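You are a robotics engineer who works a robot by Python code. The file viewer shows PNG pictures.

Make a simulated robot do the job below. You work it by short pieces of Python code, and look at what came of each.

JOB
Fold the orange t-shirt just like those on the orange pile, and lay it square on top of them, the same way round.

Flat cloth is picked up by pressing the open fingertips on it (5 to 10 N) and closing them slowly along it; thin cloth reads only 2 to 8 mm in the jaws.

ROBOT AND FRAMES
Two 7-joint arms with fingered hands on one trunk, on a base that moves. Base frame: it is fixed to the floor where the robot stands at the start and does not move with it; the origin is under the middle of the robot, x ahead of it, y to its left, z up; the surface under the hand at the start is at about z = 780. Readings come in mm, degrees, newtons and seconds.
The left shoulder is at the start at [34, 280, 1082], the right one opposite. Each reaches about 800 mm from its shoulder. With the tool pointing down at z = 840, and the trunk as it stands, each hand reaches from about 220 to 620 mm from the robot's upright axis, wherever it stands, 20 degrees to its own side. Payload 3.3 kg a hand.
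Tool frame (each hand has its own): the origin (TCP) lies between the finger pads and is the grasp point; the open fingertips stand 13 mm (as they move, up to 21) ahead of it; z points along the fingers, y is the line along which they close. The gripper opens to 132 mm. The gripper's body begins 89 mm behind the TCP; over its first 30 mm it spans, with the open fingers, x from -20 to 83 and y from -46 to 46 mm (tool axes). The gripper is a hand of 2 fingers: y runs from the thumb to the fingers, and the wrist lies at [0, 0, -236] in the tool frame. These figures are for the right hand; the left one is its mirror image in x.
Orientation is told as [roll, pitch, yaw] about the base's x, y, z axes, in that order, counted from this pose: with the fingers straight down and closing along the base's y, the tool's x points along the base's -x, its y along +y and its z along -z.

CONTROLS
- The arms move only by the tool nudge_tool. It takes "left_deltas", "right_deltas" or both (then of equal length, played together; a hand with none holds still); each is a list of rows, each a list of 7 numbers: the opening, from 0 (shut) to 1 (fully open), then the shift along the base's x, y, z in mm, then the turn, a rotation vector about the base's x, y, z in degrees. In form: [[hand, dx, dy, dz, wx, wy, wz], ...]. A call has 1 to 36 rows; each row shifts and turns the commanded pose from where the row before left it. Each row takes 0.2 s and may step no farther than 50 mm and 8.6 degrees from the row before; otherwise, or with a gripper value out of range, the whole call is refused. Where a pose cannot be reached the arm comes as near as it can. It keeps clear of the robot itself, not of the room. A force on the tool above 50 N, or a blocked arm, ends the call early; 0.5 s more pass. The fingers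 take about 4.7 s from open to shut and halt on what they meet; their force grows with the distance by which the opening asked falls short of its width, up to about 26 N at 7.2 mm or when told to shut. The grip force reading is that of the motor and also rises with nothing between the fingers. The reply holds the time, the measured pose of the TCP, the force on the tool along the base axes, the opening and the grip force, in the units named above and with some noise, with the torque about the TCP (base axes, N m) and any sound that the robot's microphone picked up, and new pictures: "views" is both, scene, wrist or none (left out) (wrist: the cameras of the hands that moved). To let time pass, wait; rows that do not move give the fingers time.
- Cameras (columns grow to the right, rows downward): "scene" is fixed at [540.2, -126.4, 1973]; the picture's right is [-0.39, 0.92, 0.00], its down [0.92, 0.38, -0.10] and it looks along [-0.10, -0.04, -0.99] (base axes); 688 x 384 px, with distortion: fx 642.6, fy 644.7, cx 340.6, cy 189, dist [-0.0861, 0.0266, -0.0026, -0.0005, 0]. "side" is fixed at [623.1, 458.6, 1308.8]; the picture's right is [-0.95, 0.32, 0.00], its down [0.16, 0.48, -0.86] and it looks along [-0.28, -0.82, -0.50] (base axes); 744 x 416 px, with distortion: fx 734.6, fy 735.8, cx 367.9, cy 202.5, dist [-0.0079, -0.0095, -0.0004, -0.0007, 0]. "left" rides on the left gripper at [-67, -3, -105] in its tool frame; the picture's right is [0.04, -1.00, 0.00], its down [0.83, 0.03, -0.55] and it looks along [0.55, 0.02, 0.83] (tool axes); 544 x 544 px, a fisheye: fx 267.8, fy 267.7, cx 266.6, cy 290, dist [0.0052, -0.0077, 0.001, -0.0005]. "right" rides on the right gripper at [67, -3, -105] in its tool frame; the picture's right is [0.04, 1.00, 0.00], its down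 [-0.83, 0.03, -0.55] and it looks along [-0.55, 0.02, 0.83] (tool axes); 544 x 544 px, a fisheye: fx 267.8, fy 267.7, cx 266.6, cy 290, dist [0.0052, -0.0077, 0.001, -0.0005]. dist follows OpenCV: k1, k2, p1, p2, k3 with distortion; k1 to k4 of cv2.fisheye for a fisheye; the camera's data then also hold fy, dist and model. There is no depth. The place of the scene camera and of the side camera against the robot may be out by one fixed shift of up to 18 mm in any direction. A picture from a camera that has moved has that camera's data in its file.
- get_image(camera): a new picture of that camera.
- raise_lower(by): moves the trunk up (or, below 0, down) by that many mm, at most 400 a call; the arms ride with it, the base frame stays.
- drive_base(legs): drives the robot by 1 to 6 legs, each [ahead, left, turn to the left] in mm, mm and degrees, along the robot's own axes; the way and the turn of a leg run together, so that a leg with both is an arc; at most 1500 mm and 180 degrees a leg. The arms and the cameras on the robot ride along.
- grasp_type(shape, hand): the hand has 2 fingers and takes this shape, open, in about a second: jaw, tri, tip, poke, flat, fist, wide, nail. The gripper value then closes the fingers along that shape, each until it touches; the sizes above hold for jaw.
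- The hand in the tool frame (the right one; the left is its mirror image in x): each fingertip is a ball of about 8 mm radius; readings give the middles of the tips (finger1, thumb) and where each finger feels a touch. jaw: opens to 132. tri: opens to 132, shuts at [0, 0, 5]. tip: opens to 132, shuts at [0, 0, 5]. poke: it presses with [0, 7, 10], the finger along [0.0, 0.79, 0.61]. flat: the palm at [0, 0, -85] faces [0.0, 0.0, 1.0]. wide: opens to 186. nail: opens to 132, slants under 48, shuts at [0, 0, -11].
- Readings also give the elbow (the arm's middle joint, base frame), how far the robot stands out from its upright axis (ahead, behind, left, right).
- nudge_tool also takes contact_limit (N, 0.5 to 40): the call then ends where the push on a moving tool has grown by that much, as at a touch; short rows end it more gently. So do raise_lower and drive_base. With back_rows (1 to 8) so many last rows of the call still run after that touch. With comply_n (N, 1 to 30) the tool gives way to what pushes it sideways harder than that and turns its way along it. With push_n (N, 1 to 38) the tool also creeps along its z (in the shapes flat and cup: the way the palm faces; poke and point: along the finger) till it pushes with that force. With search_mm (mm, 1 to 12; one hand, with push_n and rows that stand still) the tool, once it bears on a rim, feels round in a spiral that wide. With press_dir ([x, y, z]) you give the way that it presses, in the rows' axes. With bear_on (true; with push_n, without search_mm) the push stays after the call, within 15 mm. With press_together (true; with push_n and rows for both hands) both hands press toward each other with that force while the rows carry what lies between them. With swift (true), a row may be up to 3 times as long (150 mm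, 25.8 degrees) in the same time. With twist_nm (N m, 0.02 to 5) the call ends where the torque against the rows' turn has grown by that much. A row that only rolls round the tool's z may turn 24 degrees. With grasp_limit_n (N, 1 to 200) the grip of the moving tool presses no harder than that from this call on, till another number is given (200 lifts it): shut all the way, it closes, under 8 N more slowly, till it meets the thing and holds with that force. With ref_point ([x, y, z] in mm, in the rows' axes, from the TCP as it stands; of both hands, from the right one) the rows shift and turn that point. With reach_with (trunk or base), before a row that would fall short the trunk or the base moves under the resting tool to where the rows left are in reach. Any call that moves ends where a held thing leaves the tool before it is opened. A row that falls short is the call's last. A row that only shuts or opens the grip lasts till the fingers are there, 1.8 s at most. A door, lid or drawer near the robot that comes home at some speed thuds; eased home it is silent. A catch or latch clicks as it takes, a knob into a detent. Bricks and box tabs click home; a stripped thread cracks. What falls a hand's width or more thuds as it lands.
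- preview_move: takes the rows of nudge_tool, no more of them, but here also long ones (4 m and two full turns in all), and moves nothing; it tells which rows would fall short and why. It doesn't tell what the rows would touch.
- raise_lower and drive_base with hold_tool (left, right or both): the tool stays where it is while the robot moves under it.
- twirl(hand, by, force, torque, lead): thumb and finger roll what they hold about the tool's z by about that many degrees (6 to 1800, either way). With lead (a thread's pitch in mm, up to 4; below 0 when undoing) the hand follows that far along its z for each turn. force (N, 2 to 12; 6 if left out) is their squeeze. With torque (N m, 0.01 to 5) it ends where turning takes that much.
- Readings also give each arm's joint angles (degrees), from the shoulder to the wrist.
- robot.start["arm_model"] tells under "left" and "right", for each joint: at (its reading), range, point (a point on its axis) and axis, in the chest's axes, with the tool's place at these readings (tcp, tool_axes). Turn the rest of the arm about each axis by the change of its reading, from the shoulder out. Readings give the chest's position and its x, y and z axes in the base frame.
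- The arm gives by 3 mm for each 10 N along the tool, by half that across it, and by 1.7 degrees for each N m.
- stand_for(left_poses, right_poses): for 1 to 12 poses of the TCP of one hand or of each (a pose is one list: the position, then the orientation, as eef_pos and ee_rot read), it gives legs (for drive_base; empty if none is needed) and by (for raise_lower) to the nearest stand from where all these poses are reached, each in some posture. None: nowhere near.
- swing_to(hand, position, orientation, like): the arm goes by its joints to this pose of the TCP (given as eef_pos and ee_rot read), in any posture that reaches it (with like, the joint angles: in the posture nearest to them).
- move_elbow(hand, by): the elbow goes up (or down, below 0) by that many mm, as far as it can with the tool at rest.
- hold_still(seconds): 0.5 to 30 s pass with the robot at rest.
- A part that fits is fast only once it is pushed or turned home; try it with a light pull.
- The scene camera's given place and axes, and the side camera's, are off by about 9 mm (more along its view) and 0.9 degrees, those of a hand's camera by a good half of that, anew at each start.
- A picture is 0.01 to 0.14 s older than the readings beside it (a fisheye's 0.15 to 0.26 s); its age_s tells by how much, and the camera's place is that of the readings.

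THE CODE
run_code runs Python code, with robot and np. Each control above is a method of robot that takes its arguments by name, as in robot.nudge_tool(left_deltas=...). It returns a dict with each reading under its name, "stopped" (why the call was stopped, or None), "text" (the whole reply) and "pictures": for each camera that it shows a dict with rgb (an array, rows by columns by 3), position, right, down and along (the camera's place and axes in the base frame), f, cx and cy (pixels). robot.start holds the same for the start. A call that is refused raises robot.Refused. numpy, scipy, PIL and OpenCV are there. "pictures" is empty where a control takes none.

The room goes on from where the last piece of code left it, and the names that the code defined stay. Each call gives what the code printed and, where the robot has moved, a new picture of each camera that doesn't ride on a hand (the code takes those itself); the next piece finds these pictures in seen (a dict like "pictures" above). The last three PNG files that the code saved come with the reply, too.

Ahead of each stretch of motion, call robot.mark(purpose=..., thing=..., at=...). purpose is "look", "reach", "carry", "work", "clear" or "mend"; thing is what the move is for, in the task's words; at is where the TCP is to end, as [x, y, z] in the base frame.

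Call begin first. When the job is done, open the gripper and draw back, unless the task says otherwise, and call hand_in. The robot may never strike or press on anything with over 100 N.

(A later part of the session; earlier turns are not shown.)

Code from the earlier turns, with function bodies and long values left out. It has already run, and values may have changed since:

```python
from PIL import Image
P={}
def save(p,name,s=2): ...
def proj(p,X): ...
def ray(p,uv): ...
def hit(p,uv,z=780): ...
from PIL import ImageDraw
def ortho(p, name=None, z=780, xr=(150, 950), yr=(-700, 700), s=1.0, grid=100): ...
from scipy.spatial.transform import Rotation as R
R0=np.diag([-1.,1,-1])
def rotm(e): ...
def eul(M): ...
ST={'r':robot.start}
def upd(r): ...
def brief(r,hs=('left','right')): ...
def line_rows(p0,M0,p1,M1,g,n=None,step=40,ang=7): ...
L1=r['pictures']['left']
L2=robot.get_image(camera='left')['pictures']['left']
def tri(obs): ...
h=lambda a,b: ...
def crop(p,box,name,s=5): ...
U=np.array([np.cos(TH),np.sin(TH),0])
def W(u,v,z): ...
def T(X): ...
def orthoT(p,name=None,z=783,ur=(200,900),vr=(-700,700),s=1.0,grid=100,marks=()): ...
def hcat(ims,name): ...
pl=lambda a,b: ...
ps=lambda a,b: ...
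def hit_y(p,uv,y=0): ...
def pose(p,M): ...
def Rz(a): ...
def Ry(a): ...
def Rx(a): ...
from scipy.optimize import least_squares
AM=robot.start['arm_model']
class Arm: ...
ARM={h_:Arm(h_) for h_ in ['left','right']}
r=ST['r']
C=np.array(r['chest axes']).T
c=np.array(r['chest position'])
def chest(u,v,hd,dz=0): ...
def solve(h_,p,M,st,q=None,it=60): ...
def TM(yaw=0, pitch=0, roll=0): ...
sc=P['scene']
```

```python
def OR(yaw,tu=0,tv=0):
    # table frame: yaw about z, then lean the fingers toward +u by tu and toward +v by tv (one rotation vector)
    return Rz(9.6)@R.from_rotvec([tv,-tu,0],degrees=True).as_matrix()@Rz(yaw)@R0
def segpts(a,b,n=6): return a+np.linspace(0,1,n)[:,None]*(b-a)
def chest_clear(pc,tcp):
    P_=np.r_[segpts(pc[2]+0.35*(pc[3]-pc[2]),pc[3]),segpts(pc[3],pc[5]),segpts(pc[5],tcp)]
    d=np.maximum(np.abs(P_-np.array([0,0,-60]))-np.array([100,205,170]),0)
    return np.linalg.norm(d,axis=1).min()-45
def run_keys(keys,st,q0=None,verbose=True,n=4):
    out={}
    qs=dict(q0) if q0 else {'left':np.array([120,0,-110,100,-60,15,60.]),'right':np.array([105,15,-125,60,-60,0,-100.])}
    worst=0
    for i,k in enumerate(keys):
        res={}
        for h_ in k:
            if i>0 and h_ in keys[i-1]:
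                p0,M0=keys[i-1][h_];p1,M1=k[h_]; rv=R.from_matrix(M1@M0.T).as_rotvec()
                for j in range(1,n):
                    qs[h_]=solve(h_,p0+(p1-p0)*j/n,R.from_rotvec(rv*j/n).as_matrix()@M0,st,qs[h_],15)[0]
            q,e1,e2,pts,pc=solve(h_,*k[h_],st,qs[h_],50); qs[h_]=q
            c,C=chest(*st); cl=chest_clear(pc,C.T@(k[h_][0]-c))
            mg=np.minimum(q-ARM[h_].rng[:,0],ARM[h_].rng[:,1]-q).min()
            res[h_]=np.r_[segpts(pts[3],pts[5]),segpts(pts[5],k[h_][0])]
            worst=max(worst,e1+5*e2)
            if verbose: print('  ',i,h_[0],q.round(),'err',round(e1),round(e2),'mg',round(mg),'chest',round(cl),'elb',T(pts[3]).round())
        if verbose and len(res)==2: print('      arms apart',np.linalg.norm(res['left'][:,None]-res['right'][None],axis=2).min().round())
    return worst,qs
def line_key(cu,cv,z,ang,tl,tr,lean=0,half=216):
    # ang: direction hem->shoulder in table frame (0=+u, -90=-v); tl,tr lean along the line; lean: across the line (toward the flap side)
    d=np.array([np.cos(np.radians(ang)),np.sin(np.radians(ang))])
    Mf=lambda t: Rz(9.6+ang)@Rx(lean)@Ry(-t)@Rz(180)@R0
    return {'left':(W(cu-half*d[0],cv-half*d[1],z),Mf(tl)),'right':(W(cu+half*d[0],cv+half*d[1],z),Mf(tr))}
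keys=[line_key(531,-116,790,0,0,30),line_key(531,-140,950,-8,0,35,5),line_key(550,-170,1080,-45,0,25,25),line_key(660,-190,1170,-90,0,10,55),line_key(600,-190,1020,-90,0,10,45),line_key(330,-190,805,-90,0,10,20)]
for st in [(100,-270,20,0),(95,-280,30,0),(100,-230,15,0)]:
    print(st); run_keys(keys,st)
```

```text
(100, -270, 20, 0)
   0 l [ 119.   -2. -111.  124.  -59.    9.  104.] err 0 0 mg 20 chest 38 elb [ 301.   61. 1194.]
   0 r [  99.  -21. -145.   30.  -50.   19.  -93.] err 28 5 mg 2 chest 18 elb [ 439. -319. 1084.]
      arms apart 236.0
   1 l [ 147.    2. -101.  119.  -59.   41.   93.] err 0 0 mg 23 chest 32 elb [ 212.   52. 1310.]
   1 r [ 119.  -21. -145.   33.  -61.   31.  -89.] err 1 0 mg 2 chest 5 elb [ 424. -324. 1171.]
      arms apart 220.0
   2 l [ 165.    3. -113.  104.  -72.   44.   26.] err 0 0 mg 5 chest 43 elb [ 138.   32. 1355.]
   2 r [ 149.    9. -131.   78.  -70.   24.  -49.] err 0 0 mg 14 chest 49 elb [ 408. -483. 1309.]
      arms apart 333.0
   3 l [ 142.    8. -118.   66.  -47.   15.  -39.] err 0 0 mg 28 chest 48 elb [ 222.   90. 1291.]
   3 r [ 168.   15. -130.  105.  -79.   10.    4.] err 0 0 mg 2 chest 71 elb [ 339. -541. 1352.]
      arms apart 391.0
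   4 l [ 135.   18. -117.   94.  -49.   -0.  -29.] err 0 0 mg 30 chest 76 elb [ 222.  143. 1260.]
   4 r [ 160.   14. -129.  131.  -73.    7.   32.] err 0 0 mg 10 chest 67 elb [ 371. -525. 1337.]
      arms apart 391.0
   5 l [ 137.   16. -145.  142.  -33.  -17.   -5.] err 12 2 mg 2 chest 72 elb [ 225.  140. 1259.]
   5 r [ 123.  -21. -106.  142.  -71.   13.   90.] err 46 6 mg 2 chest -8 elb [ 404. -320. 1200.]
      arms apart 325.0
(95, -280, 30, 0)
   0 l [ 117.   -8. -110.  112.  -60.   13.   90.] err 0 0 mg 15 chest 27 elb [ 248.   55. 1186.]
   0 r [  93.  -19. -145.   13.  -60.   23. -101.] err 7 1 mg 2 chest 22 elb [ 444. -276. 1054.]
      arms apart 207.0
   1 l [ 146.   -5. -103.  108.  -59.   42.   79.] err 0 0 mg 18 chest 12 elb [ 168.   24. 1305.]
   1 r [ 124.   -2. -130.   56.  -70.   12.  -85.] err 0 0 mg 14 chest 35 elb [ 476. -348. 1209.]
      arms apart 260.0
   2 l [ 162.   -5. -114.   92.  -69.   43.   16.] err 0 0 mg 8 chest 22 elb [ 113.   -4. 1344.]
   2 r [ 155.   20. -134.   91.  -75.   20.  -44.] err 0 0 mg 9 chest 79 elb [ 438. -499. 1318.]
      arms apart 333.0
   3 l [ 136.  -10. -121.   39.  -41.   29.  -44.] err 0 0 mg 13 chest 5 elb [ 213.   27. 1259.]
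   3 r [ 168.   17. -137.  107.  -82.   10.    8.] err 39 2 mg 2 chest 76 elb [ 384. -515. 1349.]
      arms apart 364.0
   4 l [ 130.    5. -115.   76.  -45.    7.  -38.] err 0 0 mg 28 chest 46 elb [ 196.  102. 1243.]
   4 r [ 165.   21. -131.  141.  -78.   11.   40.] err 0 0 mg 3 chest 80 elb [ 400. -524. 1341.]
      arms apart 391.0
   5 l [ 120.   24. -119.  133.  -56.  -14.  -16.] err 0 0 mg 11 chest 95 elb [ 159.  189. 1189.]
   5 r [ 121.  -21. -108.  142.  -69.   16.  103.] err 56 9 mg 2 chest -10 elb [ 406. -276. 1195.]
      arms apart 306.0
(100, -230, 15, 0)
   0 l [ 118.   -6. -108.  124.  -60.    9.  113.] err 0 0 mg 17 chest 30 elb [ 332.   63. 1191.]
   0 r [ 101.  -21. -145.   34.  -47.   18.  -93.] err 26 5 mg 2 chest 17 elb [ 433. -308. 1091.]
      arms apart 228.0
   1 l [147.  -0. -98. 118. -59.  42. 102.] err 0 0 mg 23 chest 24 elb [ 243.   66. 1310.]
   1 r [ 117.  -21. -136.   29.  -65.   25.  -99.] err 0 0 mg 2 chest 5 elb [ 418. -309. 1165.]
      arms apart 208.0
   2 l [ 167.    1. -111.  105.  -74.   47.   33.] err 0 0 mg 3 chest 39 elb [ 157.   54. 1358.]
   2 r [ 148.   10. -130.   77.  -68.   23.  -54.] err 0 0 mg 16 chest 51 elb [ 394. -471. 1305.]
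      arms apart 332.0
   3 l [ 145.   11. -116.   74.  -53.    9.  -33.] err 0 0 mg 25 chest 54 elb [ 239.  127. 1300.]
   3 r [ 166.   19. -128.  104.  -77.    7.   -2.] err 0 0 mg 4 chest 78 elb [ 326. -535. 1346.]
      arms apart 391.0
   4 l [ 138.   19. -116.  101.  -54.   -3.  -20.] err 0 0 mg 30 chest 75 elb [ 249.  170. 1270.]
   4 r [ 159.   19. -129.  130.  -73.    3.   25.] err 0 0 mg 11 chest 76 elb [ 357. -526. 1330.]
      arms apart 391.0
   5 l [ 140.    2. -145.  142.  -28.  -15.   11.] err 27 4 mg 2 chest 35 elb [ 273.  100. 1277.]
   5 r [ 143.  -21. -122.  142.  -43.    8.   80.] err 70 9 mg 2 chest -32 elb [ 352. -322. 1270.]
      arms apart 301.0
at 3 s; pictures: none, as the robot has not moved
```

```python
for hd in [25,32,40]:
  for vr in [-330,-280,-230]:
    st=(97,vr,hd,0); s=''
    k=line_key(531,-116,788,0,0,35)
    for h_,q0 in [('left',[120,0,-110,100,-60,15,60.]),('right',[105,15,-125,60,-60,0,-100.])]:
        q,e1,e2,pts,pc=solve(h_,*k[h_],st,q0,70); c,C=chest(*st)
        s+=f" | {q.round()} e{e1:.0f} cl{chest_clear(pc,C.T@(k[h_][0]-c)):.0f}"
    print(st,s)
keys=[line_key(500,-100,1170,-90,0,10,50),line_key(735,-100,1175,-90,0,10,70),line_key(600,-100,1060,-90,0,10,55),line_key(450,-100,920,-90,0,10,40),line_key(320,-100,805,-90,0,10,20)]
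for st in [(10,-100,0,0),(40,-100,0,0)]:
    print(st); run_keys(keys,st,{'left':np.array([142,8,-118,66,-47,15,-39.]),'right':np.array([150,10,-120,80,-60,10,0.])})
```

```text
(97, -330, 25, 0)  | [ 120.    4. -117.  122.  -56.   10.   90.] e0 cl52 | [  98.  -21. -145.   30.  -50.   13.  -89.] e37 cl18
(97, -280, 25, 0)  | [ 118.   -4. -111.  119.  -59.   11.   96.] e0 cl35 | [  96.  -21. -145.   25.  -55.   14.  -93.] e13 cl18
(97, -230, 25, 0)  | [ 117.  -13. -107.  113.  -61.   12.  100.] e0 cl18 | [  96.   -9. -118.   34.  -64.   -9. -107.] e0 cl36
(97, -330, 32, 0)  | [ 118.   -2. -115.  114.  -58.   13.   82.] e0 cl40 | [  90.  -21. -145.    8.  -61.   17. -100.] e32 cl18
(97, -280, 32, 0)  | [ 117.   -9. -110.  111.  -60.   13.   87.] e0 cl24 | [  95.  -10. -121.   29.  -66.   -6. -105.] e0 cl36
(97, -230, 32, 0)  | [ 116.  -18. -106.  106.  -63.   14.   92.] e0 cl9 | [ 103.    4. -124.   59.  -65.  -11.  -90.] e0 cl61
(97, -330, 40, 0)  | [ 116.   -8. -112.  104.  -60.   16.   72.] e0 cl27 | [  95.   -8. -123.   26.  -68.   -4. -101.] e0 cl40
(97, -280, 40, 0)  | [ 116.  -16. -108.  102.  -62.   16.   78.] e0 cl13 | [ 103.    7. -126.   60.  -67.  -10.  -85.] e0 cl67
(97, -230, 40, 0)  | [102. -21. -94.  95. -82.   7.  76.] e4 cl13 | [ 107.   17. -127.   77.  -67.  -15.  -79.] e0 cl86
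(10, -100, 0, 0)
   0 l [ 161.   26. -113.  104.  -71.   11.  -14.] err 0 0 mg 9 chest 96 elb [ 160.  286. 1328.]
   0 r [ 164.   15. -120.  100.  -73.   14.   -8.] err 0 0 mg 6 chest 68 elb [ 154. -431. 1349.]
      arms apart 391.0
   1 l [ 132.   13. -118.   57.  -44.   -9.  -42.] err 0 0 mg 29 chest 66 elb [ 281.  223. 1248.]
   1 r [ 130.    3. -119.   47.  -54.  -13.  -39.] err 0 0 mg 26 chest 40 elb [ 289. -373. 1243.]
      arms apart 391.0
   2 l [ 140.   25. -120.  101.  -58.  -14.  -16.] err 0 0 mg 26 chest 92 elb [ 243.  282. 1270.]
   2 r [ 143.   13. -126.   97.  -64.  -11.   -5.] err 0 0 mg 20 chest 58 elb [ 247. -422. 1290.]
      arms apart 391.0
   3 l [ 141.   25. -125.  136.  -62.  -18.   15.] err 0 0 mg 8 chest 91 elb [ 244.  279. 1270.]
   3 r [ 144.    9. -128.  132.  -65.  -11.   27.] err 0 0 mg 12 chest 48 elb [ 247. -403. 1292.]
      arms apart 391.0
   4 l [ 139.    7. -145.  142.  -36.  -16.   23.] err 18 2 mg 2 chest 48 elb [ 267.  196. 1270.]
   4 r [ 145.  -14. -145.  142.  -31.  -11.   39.] err 9 1 mg 2 chest -12 elb [ 236. -294. 1285.]
      arms apart 375.0
(40, -100, 0, 0)
   0 l [ 164.   29. -110.  110.  -74.   13.   -9.] err 0 0 mg 6 chest 102 elb [ 176.  295. 1330.]
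   0 r [ 167.   17. -116.  107.  -76.   16.   -4.] err 0 0 mg 3 chest 73 elb [ 168. -440. 1353.]
      arms apart 391.0
   1 l [ 136.   18. -118.   70.  -47.  -14.  -36.] err 0 0 mg 29 chest 75 elb [ 295.  245. 1262.]
   1 r [ 135.    8. -120.   62.  -57.  -16.  -30.] err 0 0 mg 27 chest 47 elb [ 303. -396. 1264.]
      arms apart 391.0
   2 l [ 144.   27. -120.  110.  -60.  -14.  -10.] err 0 0 mg 24 chest 95 elb [ 258.  288. 1281.]
   2 r [ 147.   13. -126.  105.  -65.  -11.    1.] err 0 0 mg 19 chest 59 elb [ 261. -425. 1303.]
      arms apart 391.0
   3 l [ 158.    9. -145.  142.  -37.  -18.   21.] err 6 1 mg 2 chest 56 elb [ 223.  208. 1332.]
   3 r [ 147.    6. -127.  139.  -64.  -11.   36.] err 0 0 mg 5 chest 41 elb [ 264. -390. 1305.]
      arms apart 388.0
   4 l [ 140.    1. -145.  142.  -33.  -13.   28.] err 36 5 mg 2 chest 33 elb [ 294.  168. 1275.]
   4 r [ 151.  -21. -145.  142.  -19.   -8.   44.] err 41 5 mg 2 chest -25 elb [ 237. -262. 1294.]
      arms apart 343.0
at 3 s; pictures: none, as the robot has not moved
```

```python
def cur(h_): r=ST['r']; return np.array(r[h_+'_eef_pos'],float),rotm(r[h_+'_ee_rot'])
def rows_from(poses,grips):
    rows=[]
    for i in range(1,len(poses)):
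        dp=poses[i][0]-poses[i-1][0]; rv=R.from_matrix(poses[i][1]@poses[i-1][1].T).as_rotvec(degrees=True)
        g=grips if np.isscalar(grips) else grips[i-1]
        rows.append([float(g)]+[float(x) for x in dp]+[float(x) for x in rv])
    return rows
def ease(n,k=0.6):
    t=np.linspace(0,1,n+1); return (1-k)*t+k*(0.5-0.5*np.cos(np.pi*t))
def interp(a,b,ts):
    rv=R.from_matrix(b[1]@a[1].T).as_rotvec()
    return [(a[0]+(b[0]-a[0])*t,R.from_rotvec(rv*t).as_matrix()@a[1]) for t in ts]
def stand():
    x,y,hd=ST['r']['robot x, y, heading']; t=T([x,y,0]); return (t[0],t[1],hd-9.6,ST['r']['chest position'][2]-1082)
def to_now(p,M,stT):
    s0=stand(); Rr=Rz(s0[2]-stT[2])
    return Rr@(p-W(stT[0],stT[1],0))+W(s0[0],s0[1],0),Rr@M
def chk(rows): return 'max step %.1f mm %.1f deg'%(max(np.linalg.norm(r[1:4]) for r in rows),max(np.linalg.norm(r[4:]) for r in rows))
stA=(97,-265,33,0)
k=line_key(531,-116,788,0,0,35)
preL=to_now(k['left'][0]+[0,0,130],k['left'][1],stA); preR=to_now(k['right'][0]+[0,0,130]-40*U,k['right'][1],stA)
print(stand(),preL[0],eul(preL[1]),preR[0],eul(preR[1]))
ts=ease(24,0.3)
pl_=interp(cur('left'),preL,ts); pr_=interp(cur('right'),preR,ts)
rl=rows_from(pl_,0.33); rr=rows_from(pr_,0.33)
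print(chk(rl),chk(rr),rl[10],rr[10])
print(robot.preview_move(left_deltas=rl,right_deltas=rr)['text'])
run_keys([{'left':pl_[i],'right':pr_[i]} for i in range(0,25,4)],stand(),{h_:ST['r'][h_+'_joint angles'] for h_ in ARM});
```

```text
(np.float64(0.10444618099749393), np.float64(2.4164211129840427), -9.6, 0.09999999999990905) [263.68140003   8.63060499 918.        ] [  0.   0. 147.] [ 592.44026266 -204.86789674  918.        ] [  0.  35. 147.]
max step 22.4 mm 7.3 deg max step 13.4 mm 7.2 deg [0.33, -11.130496133957706, -19.236888687865076, -0.36792051895270106, -2.433977607241501, -0.275064647593781, 6.78346412531824] [0.33, 10.705531605348938, 4.716746052078975, -6.317582595174372, -2.1481806950308977, 0.6363201114851763, 6.8339479549679245]
every row is in reach
left fingertips at the last pose, as now bent (base frame): [[223.0, -53.0, 913.0], [305.0, 72.0, 913.0]]
right fingertips at the last pose, as now bent (base frame): [[553.0, -268.0, 915.0], [634.0, -144.0, 916.0]]
   0 l [ 138.   48. -130.  116.  -70.  -15. -119.] err 0 0 mg 14 chest 144 elb [ 276.  443. 1216.]
   0 r [ 160.   24. -139.   94.  -78.   56.   50.] err 0 0 mg 6 chest 90 elb [  98. -402. 1325.]
      arms apart 652.0
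   1 l [ 142.   30. -134.  121.  -71.   -5.  -78.] err 0 0 mg 13 chest 104 elb [ 290.  365. 1263.]
   1 r [ 154.   14. -141.   87.  -76.   56.   31.] err 0 0 mg 6 chest 65 elb [ 137. -360. 1320.]
      arms apart 555.0
   2 l [ 145.   12. -132.  120.  -69.   12.  -41.] err 0 0 mg 15 chest 59 elb [ 282.  278. 1293.]
   2 r [ 147.    4. -143.   79.  -76.   52.    8.] err 0 0 mg 4 chest 37 elb [ 176. -316. 1303.]
      arms apart 436.0
   3 l [ 146.    1. -127.  114.  -65.   29.   -7.] err 0 0 mg 19 chest 28 elb [ 267.  221. 1301.]
   3 r [ 140.   -3. -142.   73.  -76.   44.  -16.] err 0 0 mg 5 chest 19 elb [ 206. -283. 1276.]
      arms apart 325.0
   4 l [ 145.   -4. -119.  109.  -61.   40.   27.] err 0 0 mg 19 chest 15 elb [ 261.  196. 1299.]
   4 r [ 134.   -6. -138.   69.  -75.   31.  -39.] err 0 0 mg 9 chest 16 elb [ 227. -270. 1250.]
      arms apart 256.0
   5 l [ 142.   -5. -110.  107.  -58.   41.   61.] err 0 0 mg 18 chest 11 elb [ 267.  186. 1290.]
   5 r [ 128.   -6. -134.   67.  -73.   19.  -61.] err 0 0 mg 11 chest 23 elb [ 241. -275. 1227.]
      arms apart 230.0
   6 l [ 139.   -7. -102.  108.  -57.   37.   88.] err 0 0 mg 16 chest 6 elb [ 272.  175. 1281.]
   6 r [ 123.   -3. -130.   65.  -70.    9.  -82.] err 0 0 mg 14 chest 32 elb [ 252. -286. 1207.]
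      arms apart 231.0
at 3 s; pictures: scene, side
```

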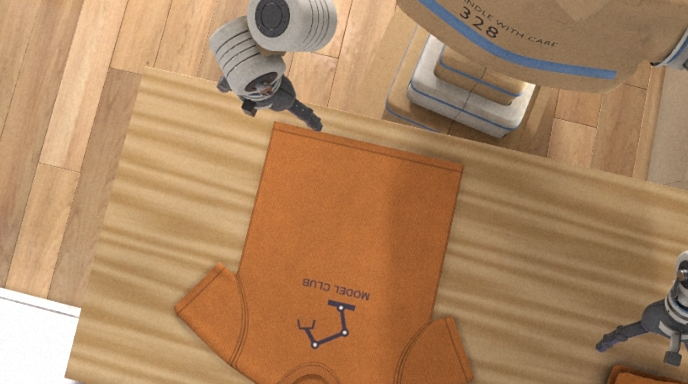

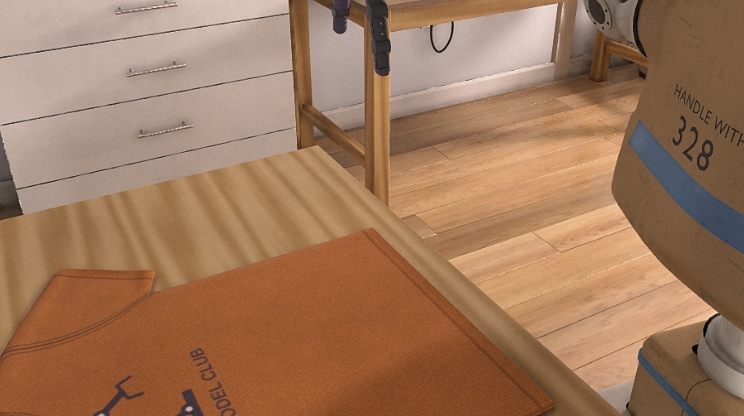

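```python
def mark(purpose,thing,at): robot.mark(purpose=purpose,thing=thing,at=[float(x) for x in at])
mark('reach','orange t-shirt',k['left'][0])
r=upd(robot.nudge_tool(left_deltas=rl,right_deltas=rr)); brief(r); print(r['left_fingertips'],r['right_fingertips'],r['stands out'])
def pics(*cs): return {c:robot.get_image(camera=c)['pictures'][c] for c in cs}
Q=pics('left','right'); save(Q['left'],'l.png'); save(Q['right'],'r.png')
gl=to_now(*k['left'],stA); gr=to_now(*k['right'],stA)
print(robot.preview_move(left_deltas=rows_from(interp(cur('left'),gl,ease(5)),.33),right_deltas=rows_from(interp(cur('right'),gr,ease(5)),.33))['text'])
```

```text
t 9.3 stopped None
left [263.3   8.9 918. ] [-1.000e-01 -1.000e-01  1.471e+02] F [0.2, 0.0, 0.1] w 43.4 gf 0.1 q [133.  -6. -94. 108. -69.  34.  86.]
right [ 591.2 -204.6  919.5] [1.00e-01 3.47e+01 1.47e+02] F [0.4, 0.4, -0.5] w 43.4 gf 0.0 q [ 125.   -4. -132.   68.  -68.   11.  -79.]
[[0.2, 28.9, 5.1], [0.5, -30.4, 4.9]] [[-0.8, 28.5, 5.2], [0.8, -30.3, 4.2]] [620.0, 280.0, 340.0, 340.0]
every row is in reach
left fingertips at the last pose, as now bent (base frame): [[248.0, -16.0, 783.0], [281.0, 33.0, 783.0]]
right fingertips at the last pose, as now bent (base frame): [[613.0, -253.0, 784.0], [645.0, -203.0, 784.0]]
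at 9 s; pictures: scene, side, l.png, r.png
```

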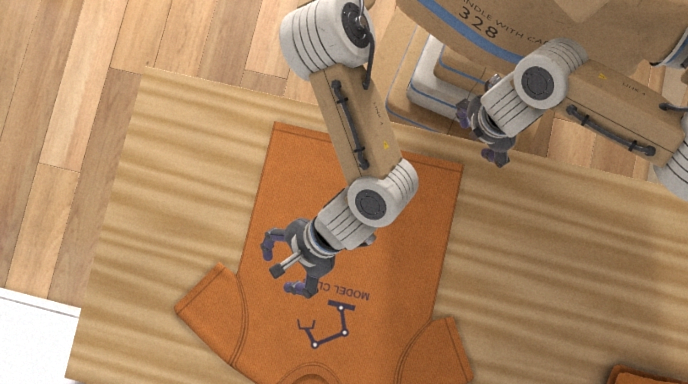

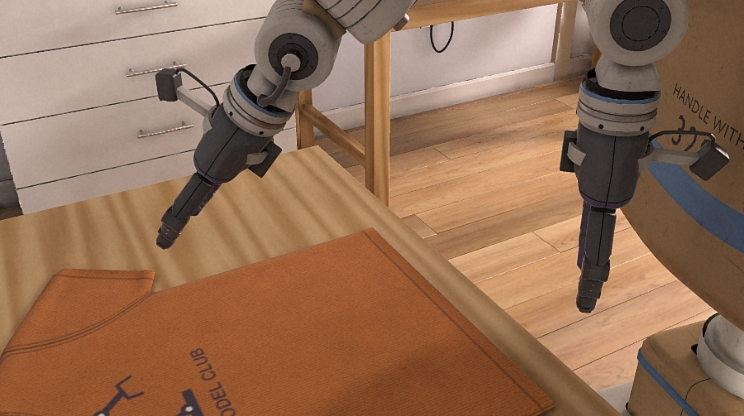

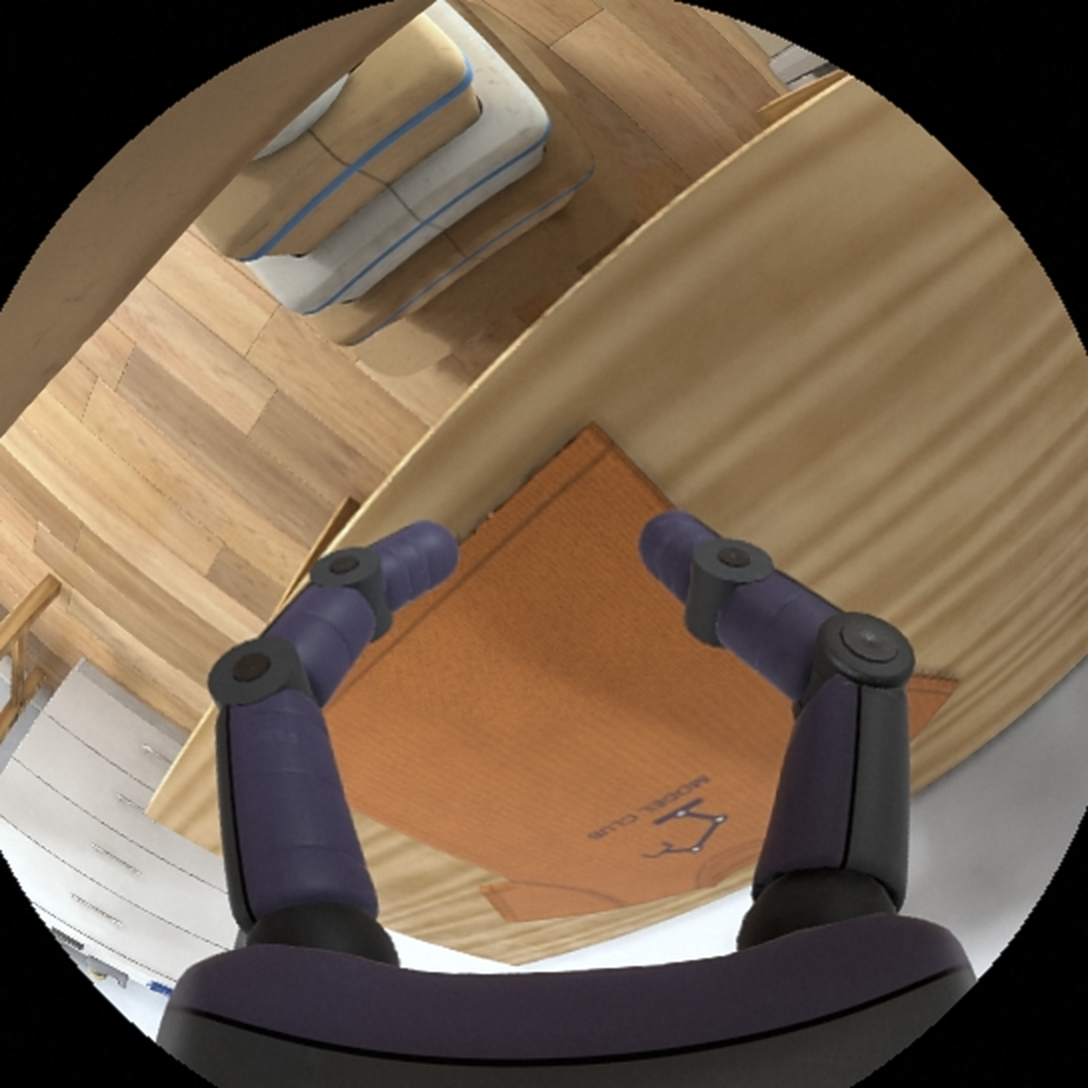

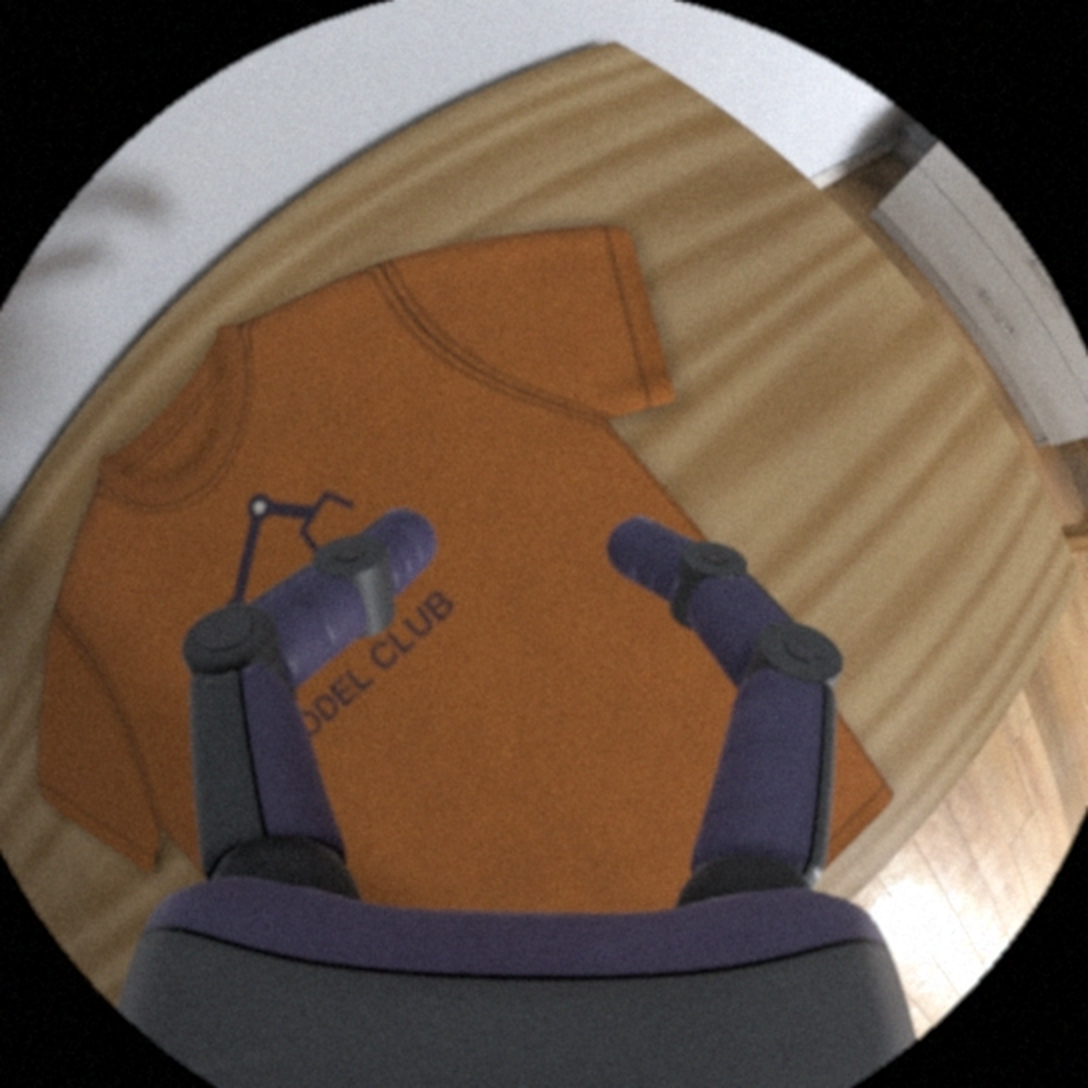

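```python
def leg_to(u,v,hd):
    x,y,h0=ST['r']['robot x, y, heading']; d=Rz(-h0)@(W(u,v,0)-np.array([x,y,0])); th=hd+9.6-h0
    s=1 if abs(th)<1e-3 else np.radians(th/2)/np.sin(np.radians(th/2))
    a=Rz(-th/2)@d*s
    return [float(a[0]),float(a[1]),float(th)]
Q0=Q
lg=leg_to(93,-265,33); print(lg)
r=upd(robot.drive_base(legs=[lg])); brief(r); print(stand(),r.get('sound'))
Q=pics('left','right')
hcat([orthoT(Q['left'],ur=(230,430),vr=(-260,20),s=2.5,grid=50,z=785),orthoT(Q['right'],ur=(620,840),vr=(-300,-20),s=2.5,grid=50,z=785)],'a.png')
orthoT(Q0['right'],'b.png',ur=(220,860),vr=(-540,120),s=1.5,grid=50,z=785)
```

```text
[37.59681995041678, -287.26959071264423, 42.6]
t 11.7 stopped None
left [322.1 -57.7 917.9] [-1.000e-01 -1.000e-01 -1.694e+02] F [0.2, 0.2, 0.1] w 43.4 gf 0.1 q [133.  -6. -94. 108. -69.  34.  86.]
right [706.3  13.  919.8] [ 1.000e-01  3.470e+01 -1.695e+02] F [0.0, 0.5, -0.3] w 43.4 gf 0.0 q [ 125.   -4. -132.   68.  -68.   11.  -79.]
(np.float64(95.14094102727556), np.float64(-265.58578904083794), 33.9, 0.40000000000009095) None
at 12 s; pictures: scene, side, a.png, b.png
```

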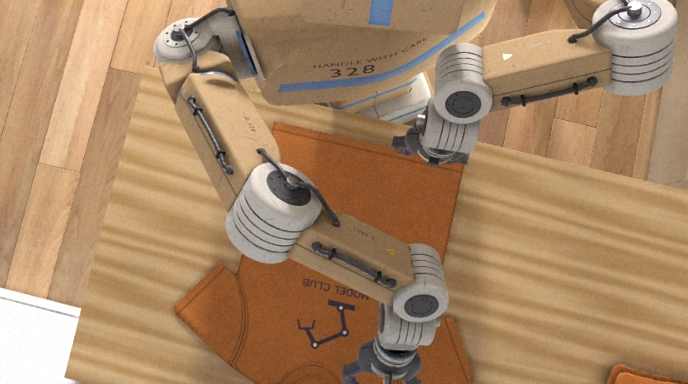

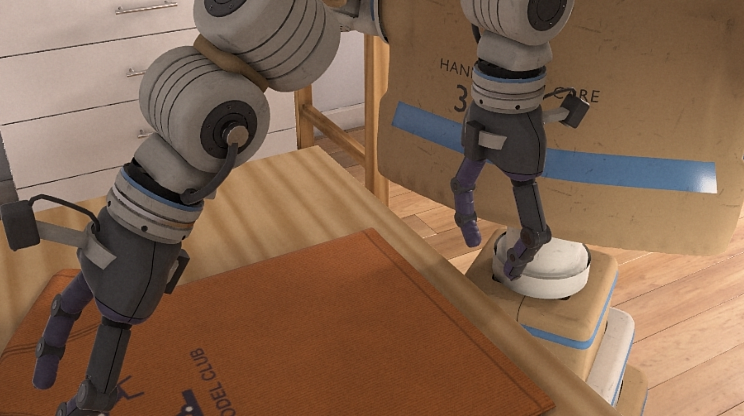

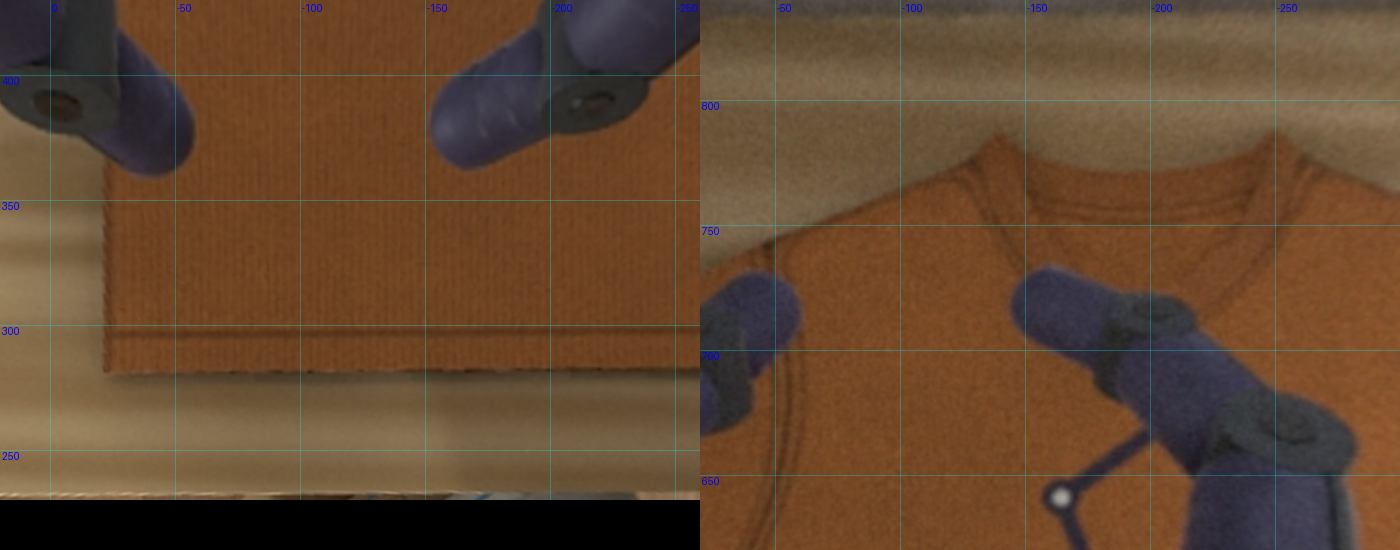

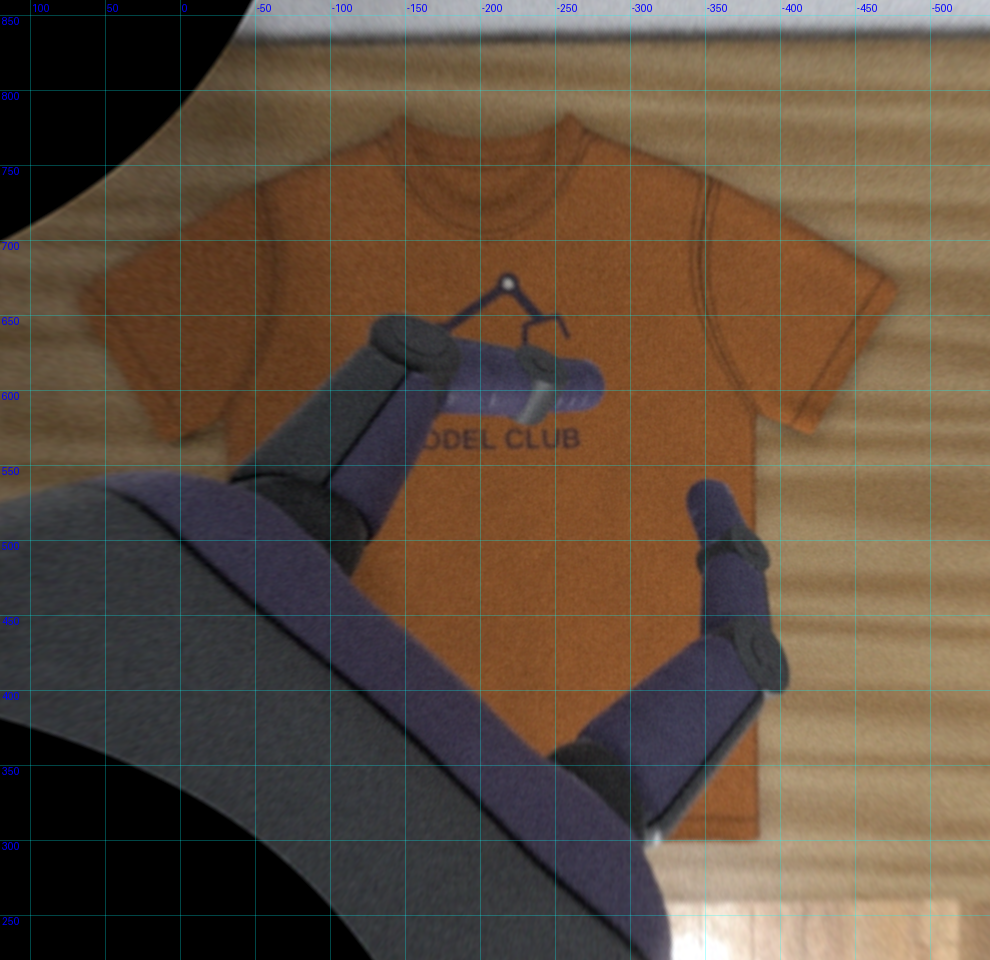

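```python
# tool pose of a hand picture from its nominal camera data
CT={'left':(np.array([-67,-3,-105.]),None),'right':(np.array([67,-3,-105.]),None)}
def camR(p): return np.stack([p['right'],p['down'],p['along']],1)
for h_ in CT:
    p,M=cur(h_); CT[h_]=(M.T@(Q[h_]['position']-p),M.T@camR(Q[h_])); print(CT[h_][0])
    for t in ST['r'][h_+'_fingertips']:
        t=np.array(t); print(h_,t,proj(Q[h_],p+M@t).round(1))
def ov(p,h_,name):
    pp,M=cur(h_); I=Image.fromarray(p['rgb'][230:330,160:380]).resize((1320,600),Image.BICUBIC); D=ImageDraw.Draw(I)
    for t in ST['r'][h_+'_fingertips']:
        X=pp+M@np.array(t); uv=proj(p,X); rad=8/np.linalg.norm(X-p['position'])*268*6
        a,b=(uv[0]+.5-160)*6,(uv[1]+.5-230)*6; D.ellipse([a-rad,b-rad,a+rad,b+rad],outline=(0,255,0))
    I.save(name)
ov(Q['left'],'left','a.png'); ov(Q['right'],'right','b.png')
```

```text
[ -66.45048902   -2.71823266 -106.27960162]
left [ 0.2 28.9  5.1] [208.4 279.5]
left [  0.5 -30.4   4.9] [328.7 276. ]
[  66.29741195   -2.19594344 -104.80100668]
right [-0.8 28.5  5.2] [323.3 282.5]
right [  0.8 -30.3   4.2] [202.5 276.6]
at 12 s; pictures: a.png, b.png
```

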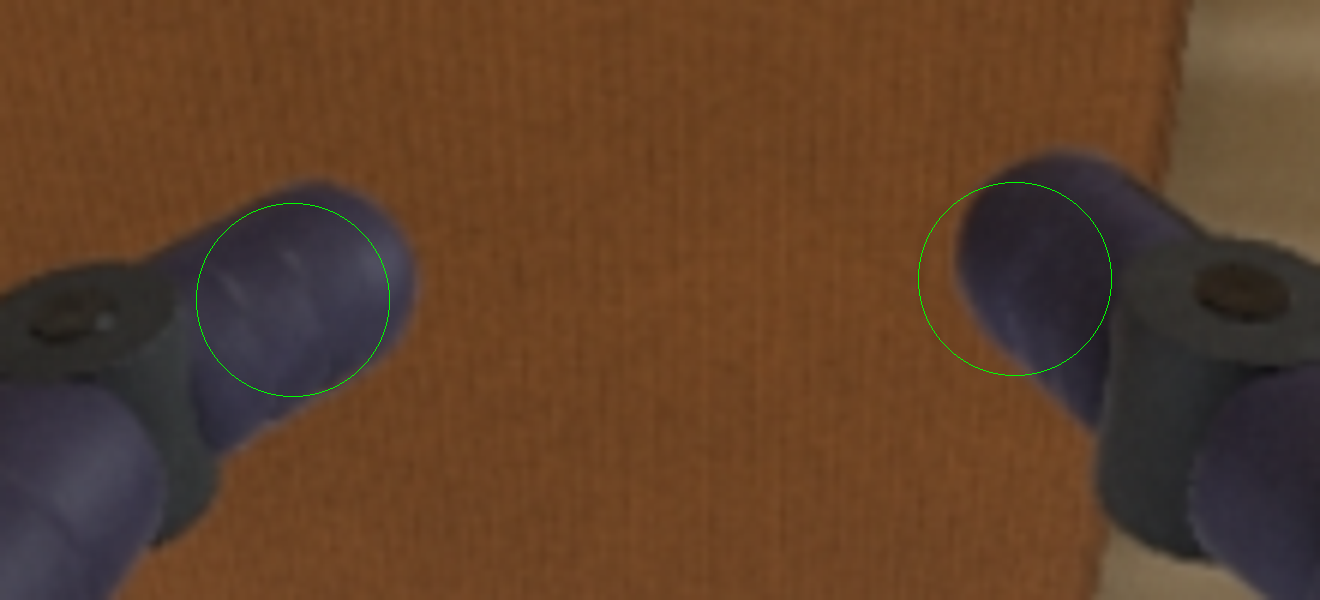

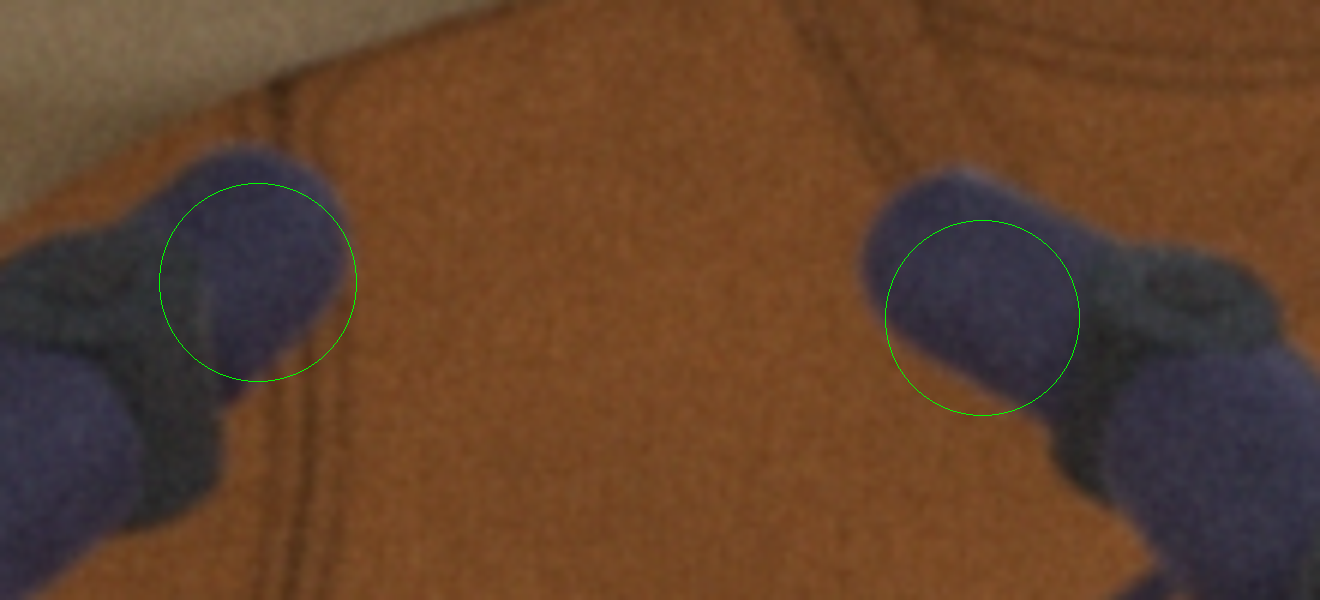

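```python
pq=lambda p,u,v:tuple(proj(p,W(u,v,785)))
OBS=[('left',P['left'],{'HL':h(672,514),'HR':h(1030,457),'SL':h(540,115),'SLT':h(403,14),'pc':h(78,258),'pl':h(99,270)}),
('right',P['right'],{'HR':h(485,327),'HL':h(935,316),'D1':h(708,696),'D2':h(754,667),'D3':h(744,638),'SR':h(497,647),'SRT':h(458,720),'SL':h(920,589),'SLT':h(933,652),'TNR':h(160,352),'TFR':h(370,805)}),
('left',L1,{'SL':h(908,356),'SLT':h(777,200),'HL':h(960,765),'p2':h(217,343),'p1':h(180,298),'p3':h(268,297),'pc':h(355,386),'pl':h(378,406),'TFL':h(88,256)}),
('left',L2,{'SLT':h(983,330),'p2':h(376,430),'p1':h(325,370),'p3':h(450,378),'pc':h(570,502),'pl':h(585,531),'TFL':h(195,314)}),
('left',Q0['left'],{'HL':h(592,421),'SL':h(955,680),'D1':h(698,849),'D2':h(720,818),'D3':h(688,813),'SR':h(480,887),'SRT':h(510,920),'TNR':h(146,814),'TFR':h(520,965)}),
('right',Q0['right'],{'NL':h(102,458),'NR':h(220,327),'D1':h(259,507),'SRT':h(630,229),'SR':h(674,401),'HR':h(892,793),'SL':h(152,870),'SLT':h(40,793),'TFR':h(612,42)}),
('scene',P['scene'],{'HR':h(550,242),'HL':h(927,329),'D1':h(629,690),'D2':h(689,665),'D3':h(682,615),'SR':h(440,524),'SRT':h(349,617),'SL':h(906,632),'SLT':h(947,757),'TNR':h(290,134),'TFR':h(129,755)}),
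('side',P['side'],{'HR':(372,228),'HL':(554,405),'SR':(156,271),'SRT':(60,270),'TNR':(316,146)}),
('right',Q['right'],{'NL':pq(Q['right'],787,-139),'NR':pq(Q['right'],787,-250),'D2':pq(Q['right'],641,-164)}),
('left',Q['left'],{'HL':pq(Q['left'],281,-22)})]
names=sorted({n for o in OBS for n in o[2]}); cams=['left','right','scene','side']
X0=[]
for n in names:
    o=[o for o in OBS if n in o[2]][0]; X0.append(hit(o[1],o[2][n],820 if n[0]=='p' else 783))
def corr(p,d):
    Rc=camR(p); q=dict(p); q['position']=p['position']+Rc@d[:3]; Rn=Rc@R.from_rotvec(d[3:],degrees=True).as_matrix()
    q['right'],q['down'],q['along']=Rn.T; return q
tips={'left':[((0,29,5),(212.5,276.2)),((0,-30.3,5),(335.3,270.8))],'right':[((0,28.7,5),(319.2,274.2)),((0,-30.3,5),(201.2,270.3))]}
TP={h_:cur(h_) for h_ in tips}
def res(x):
    D=dict(zip(cams,x[:24].reshape(4,6))); X=dict(zip(names,x[24:].reshape(-1,3))); e=[]
    for c,p,o in OBS:
        q=corr(p,D[c])
        for n,uv in o.items(): e+=list(proj(q,X[n])-uv)
    for h_ in tips:
        q=corr(Q[h_],D[h_])
        for t,uv in tips[h_]: e+=list((proj(q,TP[h_][0]+TP[h_][1]@np.array(t))-uv)/1.5)
    for c in cams: e+=list(D[c]/(np.array([4,4,4,.5,.5,.5]) if c in tips else np.array([12,12,15,.9,.9,.9])))
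    for n in names:
        if n[0]=='T': e.append((X[n][2]-780)/3)
        elif n[0]!='p': e.append((X[n][2]-784)/4)
    return np.array(e)
sol=least_squares(res,np.r_[np.zeros(24),np.ravel(X0)],loss='soft_l1')
CAL=dict(zip(cams,sol.x[:24].reshape(4,6))); print({c:CAL[c].round(2) for c in cams},np.sqrt(np.mean(sol.fun**2)))
for n,X in zip(names,sol.x[24:].reshape(-1,3)): print(n,T(X).round(1))
def pics(*cs): return {c:corr(robot.get_image(camera=c)['pictures'][c],CAL[c]) for c in cs}
```

```text
{'left': array([-3.54,  1.25,  2.41, -0.27,  0.23,  0.29]), 'right': array([ 1.58,  3.21, -7.08, -0.2 ,  0.25,  0.22]), 'scene': array([ 3.62, -0.31,  4.7 ,  0.23,  0.2 , -0.33]), 'side': array([-1.77, -0.53,  8.23,  0.02,  0.14,  0.05])} 2.9057231090481523
D1 [ 670.2 -216.4  783.3]
D2 [ 635.  -169.3  782.8]
D3 [ 594.6 -185.4  782.9]
HL [285.2 -23.2 781.7]
HR [ 286.9 -387.3  782. ]
NL [ 785.7 -143.3  782.8]
NR [ 785.8 -258.7  783.2]
SL [562.5  16.7 785.8]
SLT [663.4  77.6 784.8]
SR [ 565.4 -422.5  784.9]
SRT [ 666.8 -484.6  782.2]
TFL [834.8 632.9 779.6]
TFR [ 840.8 -650.4  778.3]
TNR [ 241.2 -655.3  779.3]
p1 [695.1 457.9 814.8]
p2 [646.6 423.4 817.3]
p3 [663.2 380.2 816.1]
pc [590.8 330.9 810.7]
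pl [579.1 328.2 793.3]
at 12 s; pictures: none, as the robot has not moved
```

```python
def tipM(u,v,z,M): return (W(u,v,z)-5*M[:,2],M)
ML=OR(180); MR=OR(180,35)
gL=tipM(306,-110,799,ML); gR=tipM(738,-106,799,MR)
ts=ease(7,0.8)
rl=rows_from(interp(cur('left'),gL,ts),0.38); rr=rows_from(interp(cur('right'),gR,ts),0.38)
pv=robot.preview_move(left_deltas=rl,right_deltas=rr)['text']; print(pv)
if 'every row' in pv:
    mark('reach','orange t-shirt',gL[0]-[0,0,8])
    r=upd(robot.nudge_tool(left_deltas=rl,right_deltas=rr)); brief(r)
    st_=[[0.38,0,0,0,0,0,0]]*5
    r=upd(robot.nudge_tool(left_deltas=st_,right_deltas=st_,push_n=7,press_dir=[0,0,-1])); print(r['text'])
    Q=pics('left','right'); hcat([Image.fromarray(Q[c]['rgb'][120:420,110:430]).resize((720,675),Image.BICUBIC) for c in Q],'a.png')
```

```text
every row is in reach
left fingertips at the last pose, as now bent (base frame): [[325.0, -86.0, 799.0], [315.0, -28.0, 799.0]]
right fingertips at the last pose, as now bent (base frame): [[751.0, -10.0, 799.0], [741.0, 48.0, 799.0]]
t 13.7 stopped None
left [320.1 -57.7 803.7] [  -0.3    0.  -170.5] F [0.1, 0.0, 0.0] w 49.6 gf 0.1 q [ 118.  -12. -106.  111.  -63.   15.   88.]
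right [743.1  17.5 802.1] [ 1.000e-01  3.500e+01 -1.701e+02] F [-0.1, 0.8, -0.3] w 50.0 gf 0.0 q [ 103.   -2. -125.   52.  -67.   -6.  -90.]
time: 15.1
left_eef_pos: [319.6, -57.9, 795.1]
left_ee_rot: [-0.2, 0.1, -170.5]
left_wrist_force: [0.1, 0.0, 4.9]
left_mean force: [0.19, 0.01, 0.8]
left_torque: [-0.1, 0.01, 0.0]
left_grip_width: 50.3
left_grasp_force: 0.1
left_shape: jaw
left_fingertips: [[0.3, 33.2, 5.6], [0.2, -33.1, 5.3]]
left_joint angles: [116.4, -11.8, -106.5, 110.2, -62.9, 13.3, 88.1]
left_elbow: [218.0, 98.0, 1184.0]
right_eef_pos: [743.4, 18.0, 794.2]
right_ee_rot: [0.1, 35.3, -170.1]
right_wrist_force: [0.1, -0.2, 8.0]
right_mean force: [-0.06, 0.37, 2.3]
right_torque: [-0.1, -0.15, 0.0]
right_grip_width: 50.7
right_grasp_force: 0.1
right_shape: jaw
right_fingertips: [[0.0, 32.9, 4.6], [0.0, -32.9, 4.9]]
right_touch: [[-4.8, 32.9, 13.8], [-4.5, -36.4, 13.9]]
right_joint angles: [102.1, -2.1, -125.5, 50.8, -65.9, -7.0, -90.0]
right_elbow: [541.0, -202.0, 1108.9]
left joints allow a turn about the tool's z of: [70.0, -90.0]
right joints allow a turn about the tool's z of: [360.0, -90.0]
trunk travel left (down, up): [-364.0, 397.0]
robot x, y, heading: [137.8, -245.8, 43.5]
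stands out: [660.0, 290.0, 340.0, 340.0]
chest position: [150.1, -233.6, 1084.8]
chest axes: [[0.7241, 0.686, -0.071], [-0.6877, 0.726, 0.0004], [0.0518, 0.0486, 0.9975]]
at 15 s; pictures: scene, side, a.png
```

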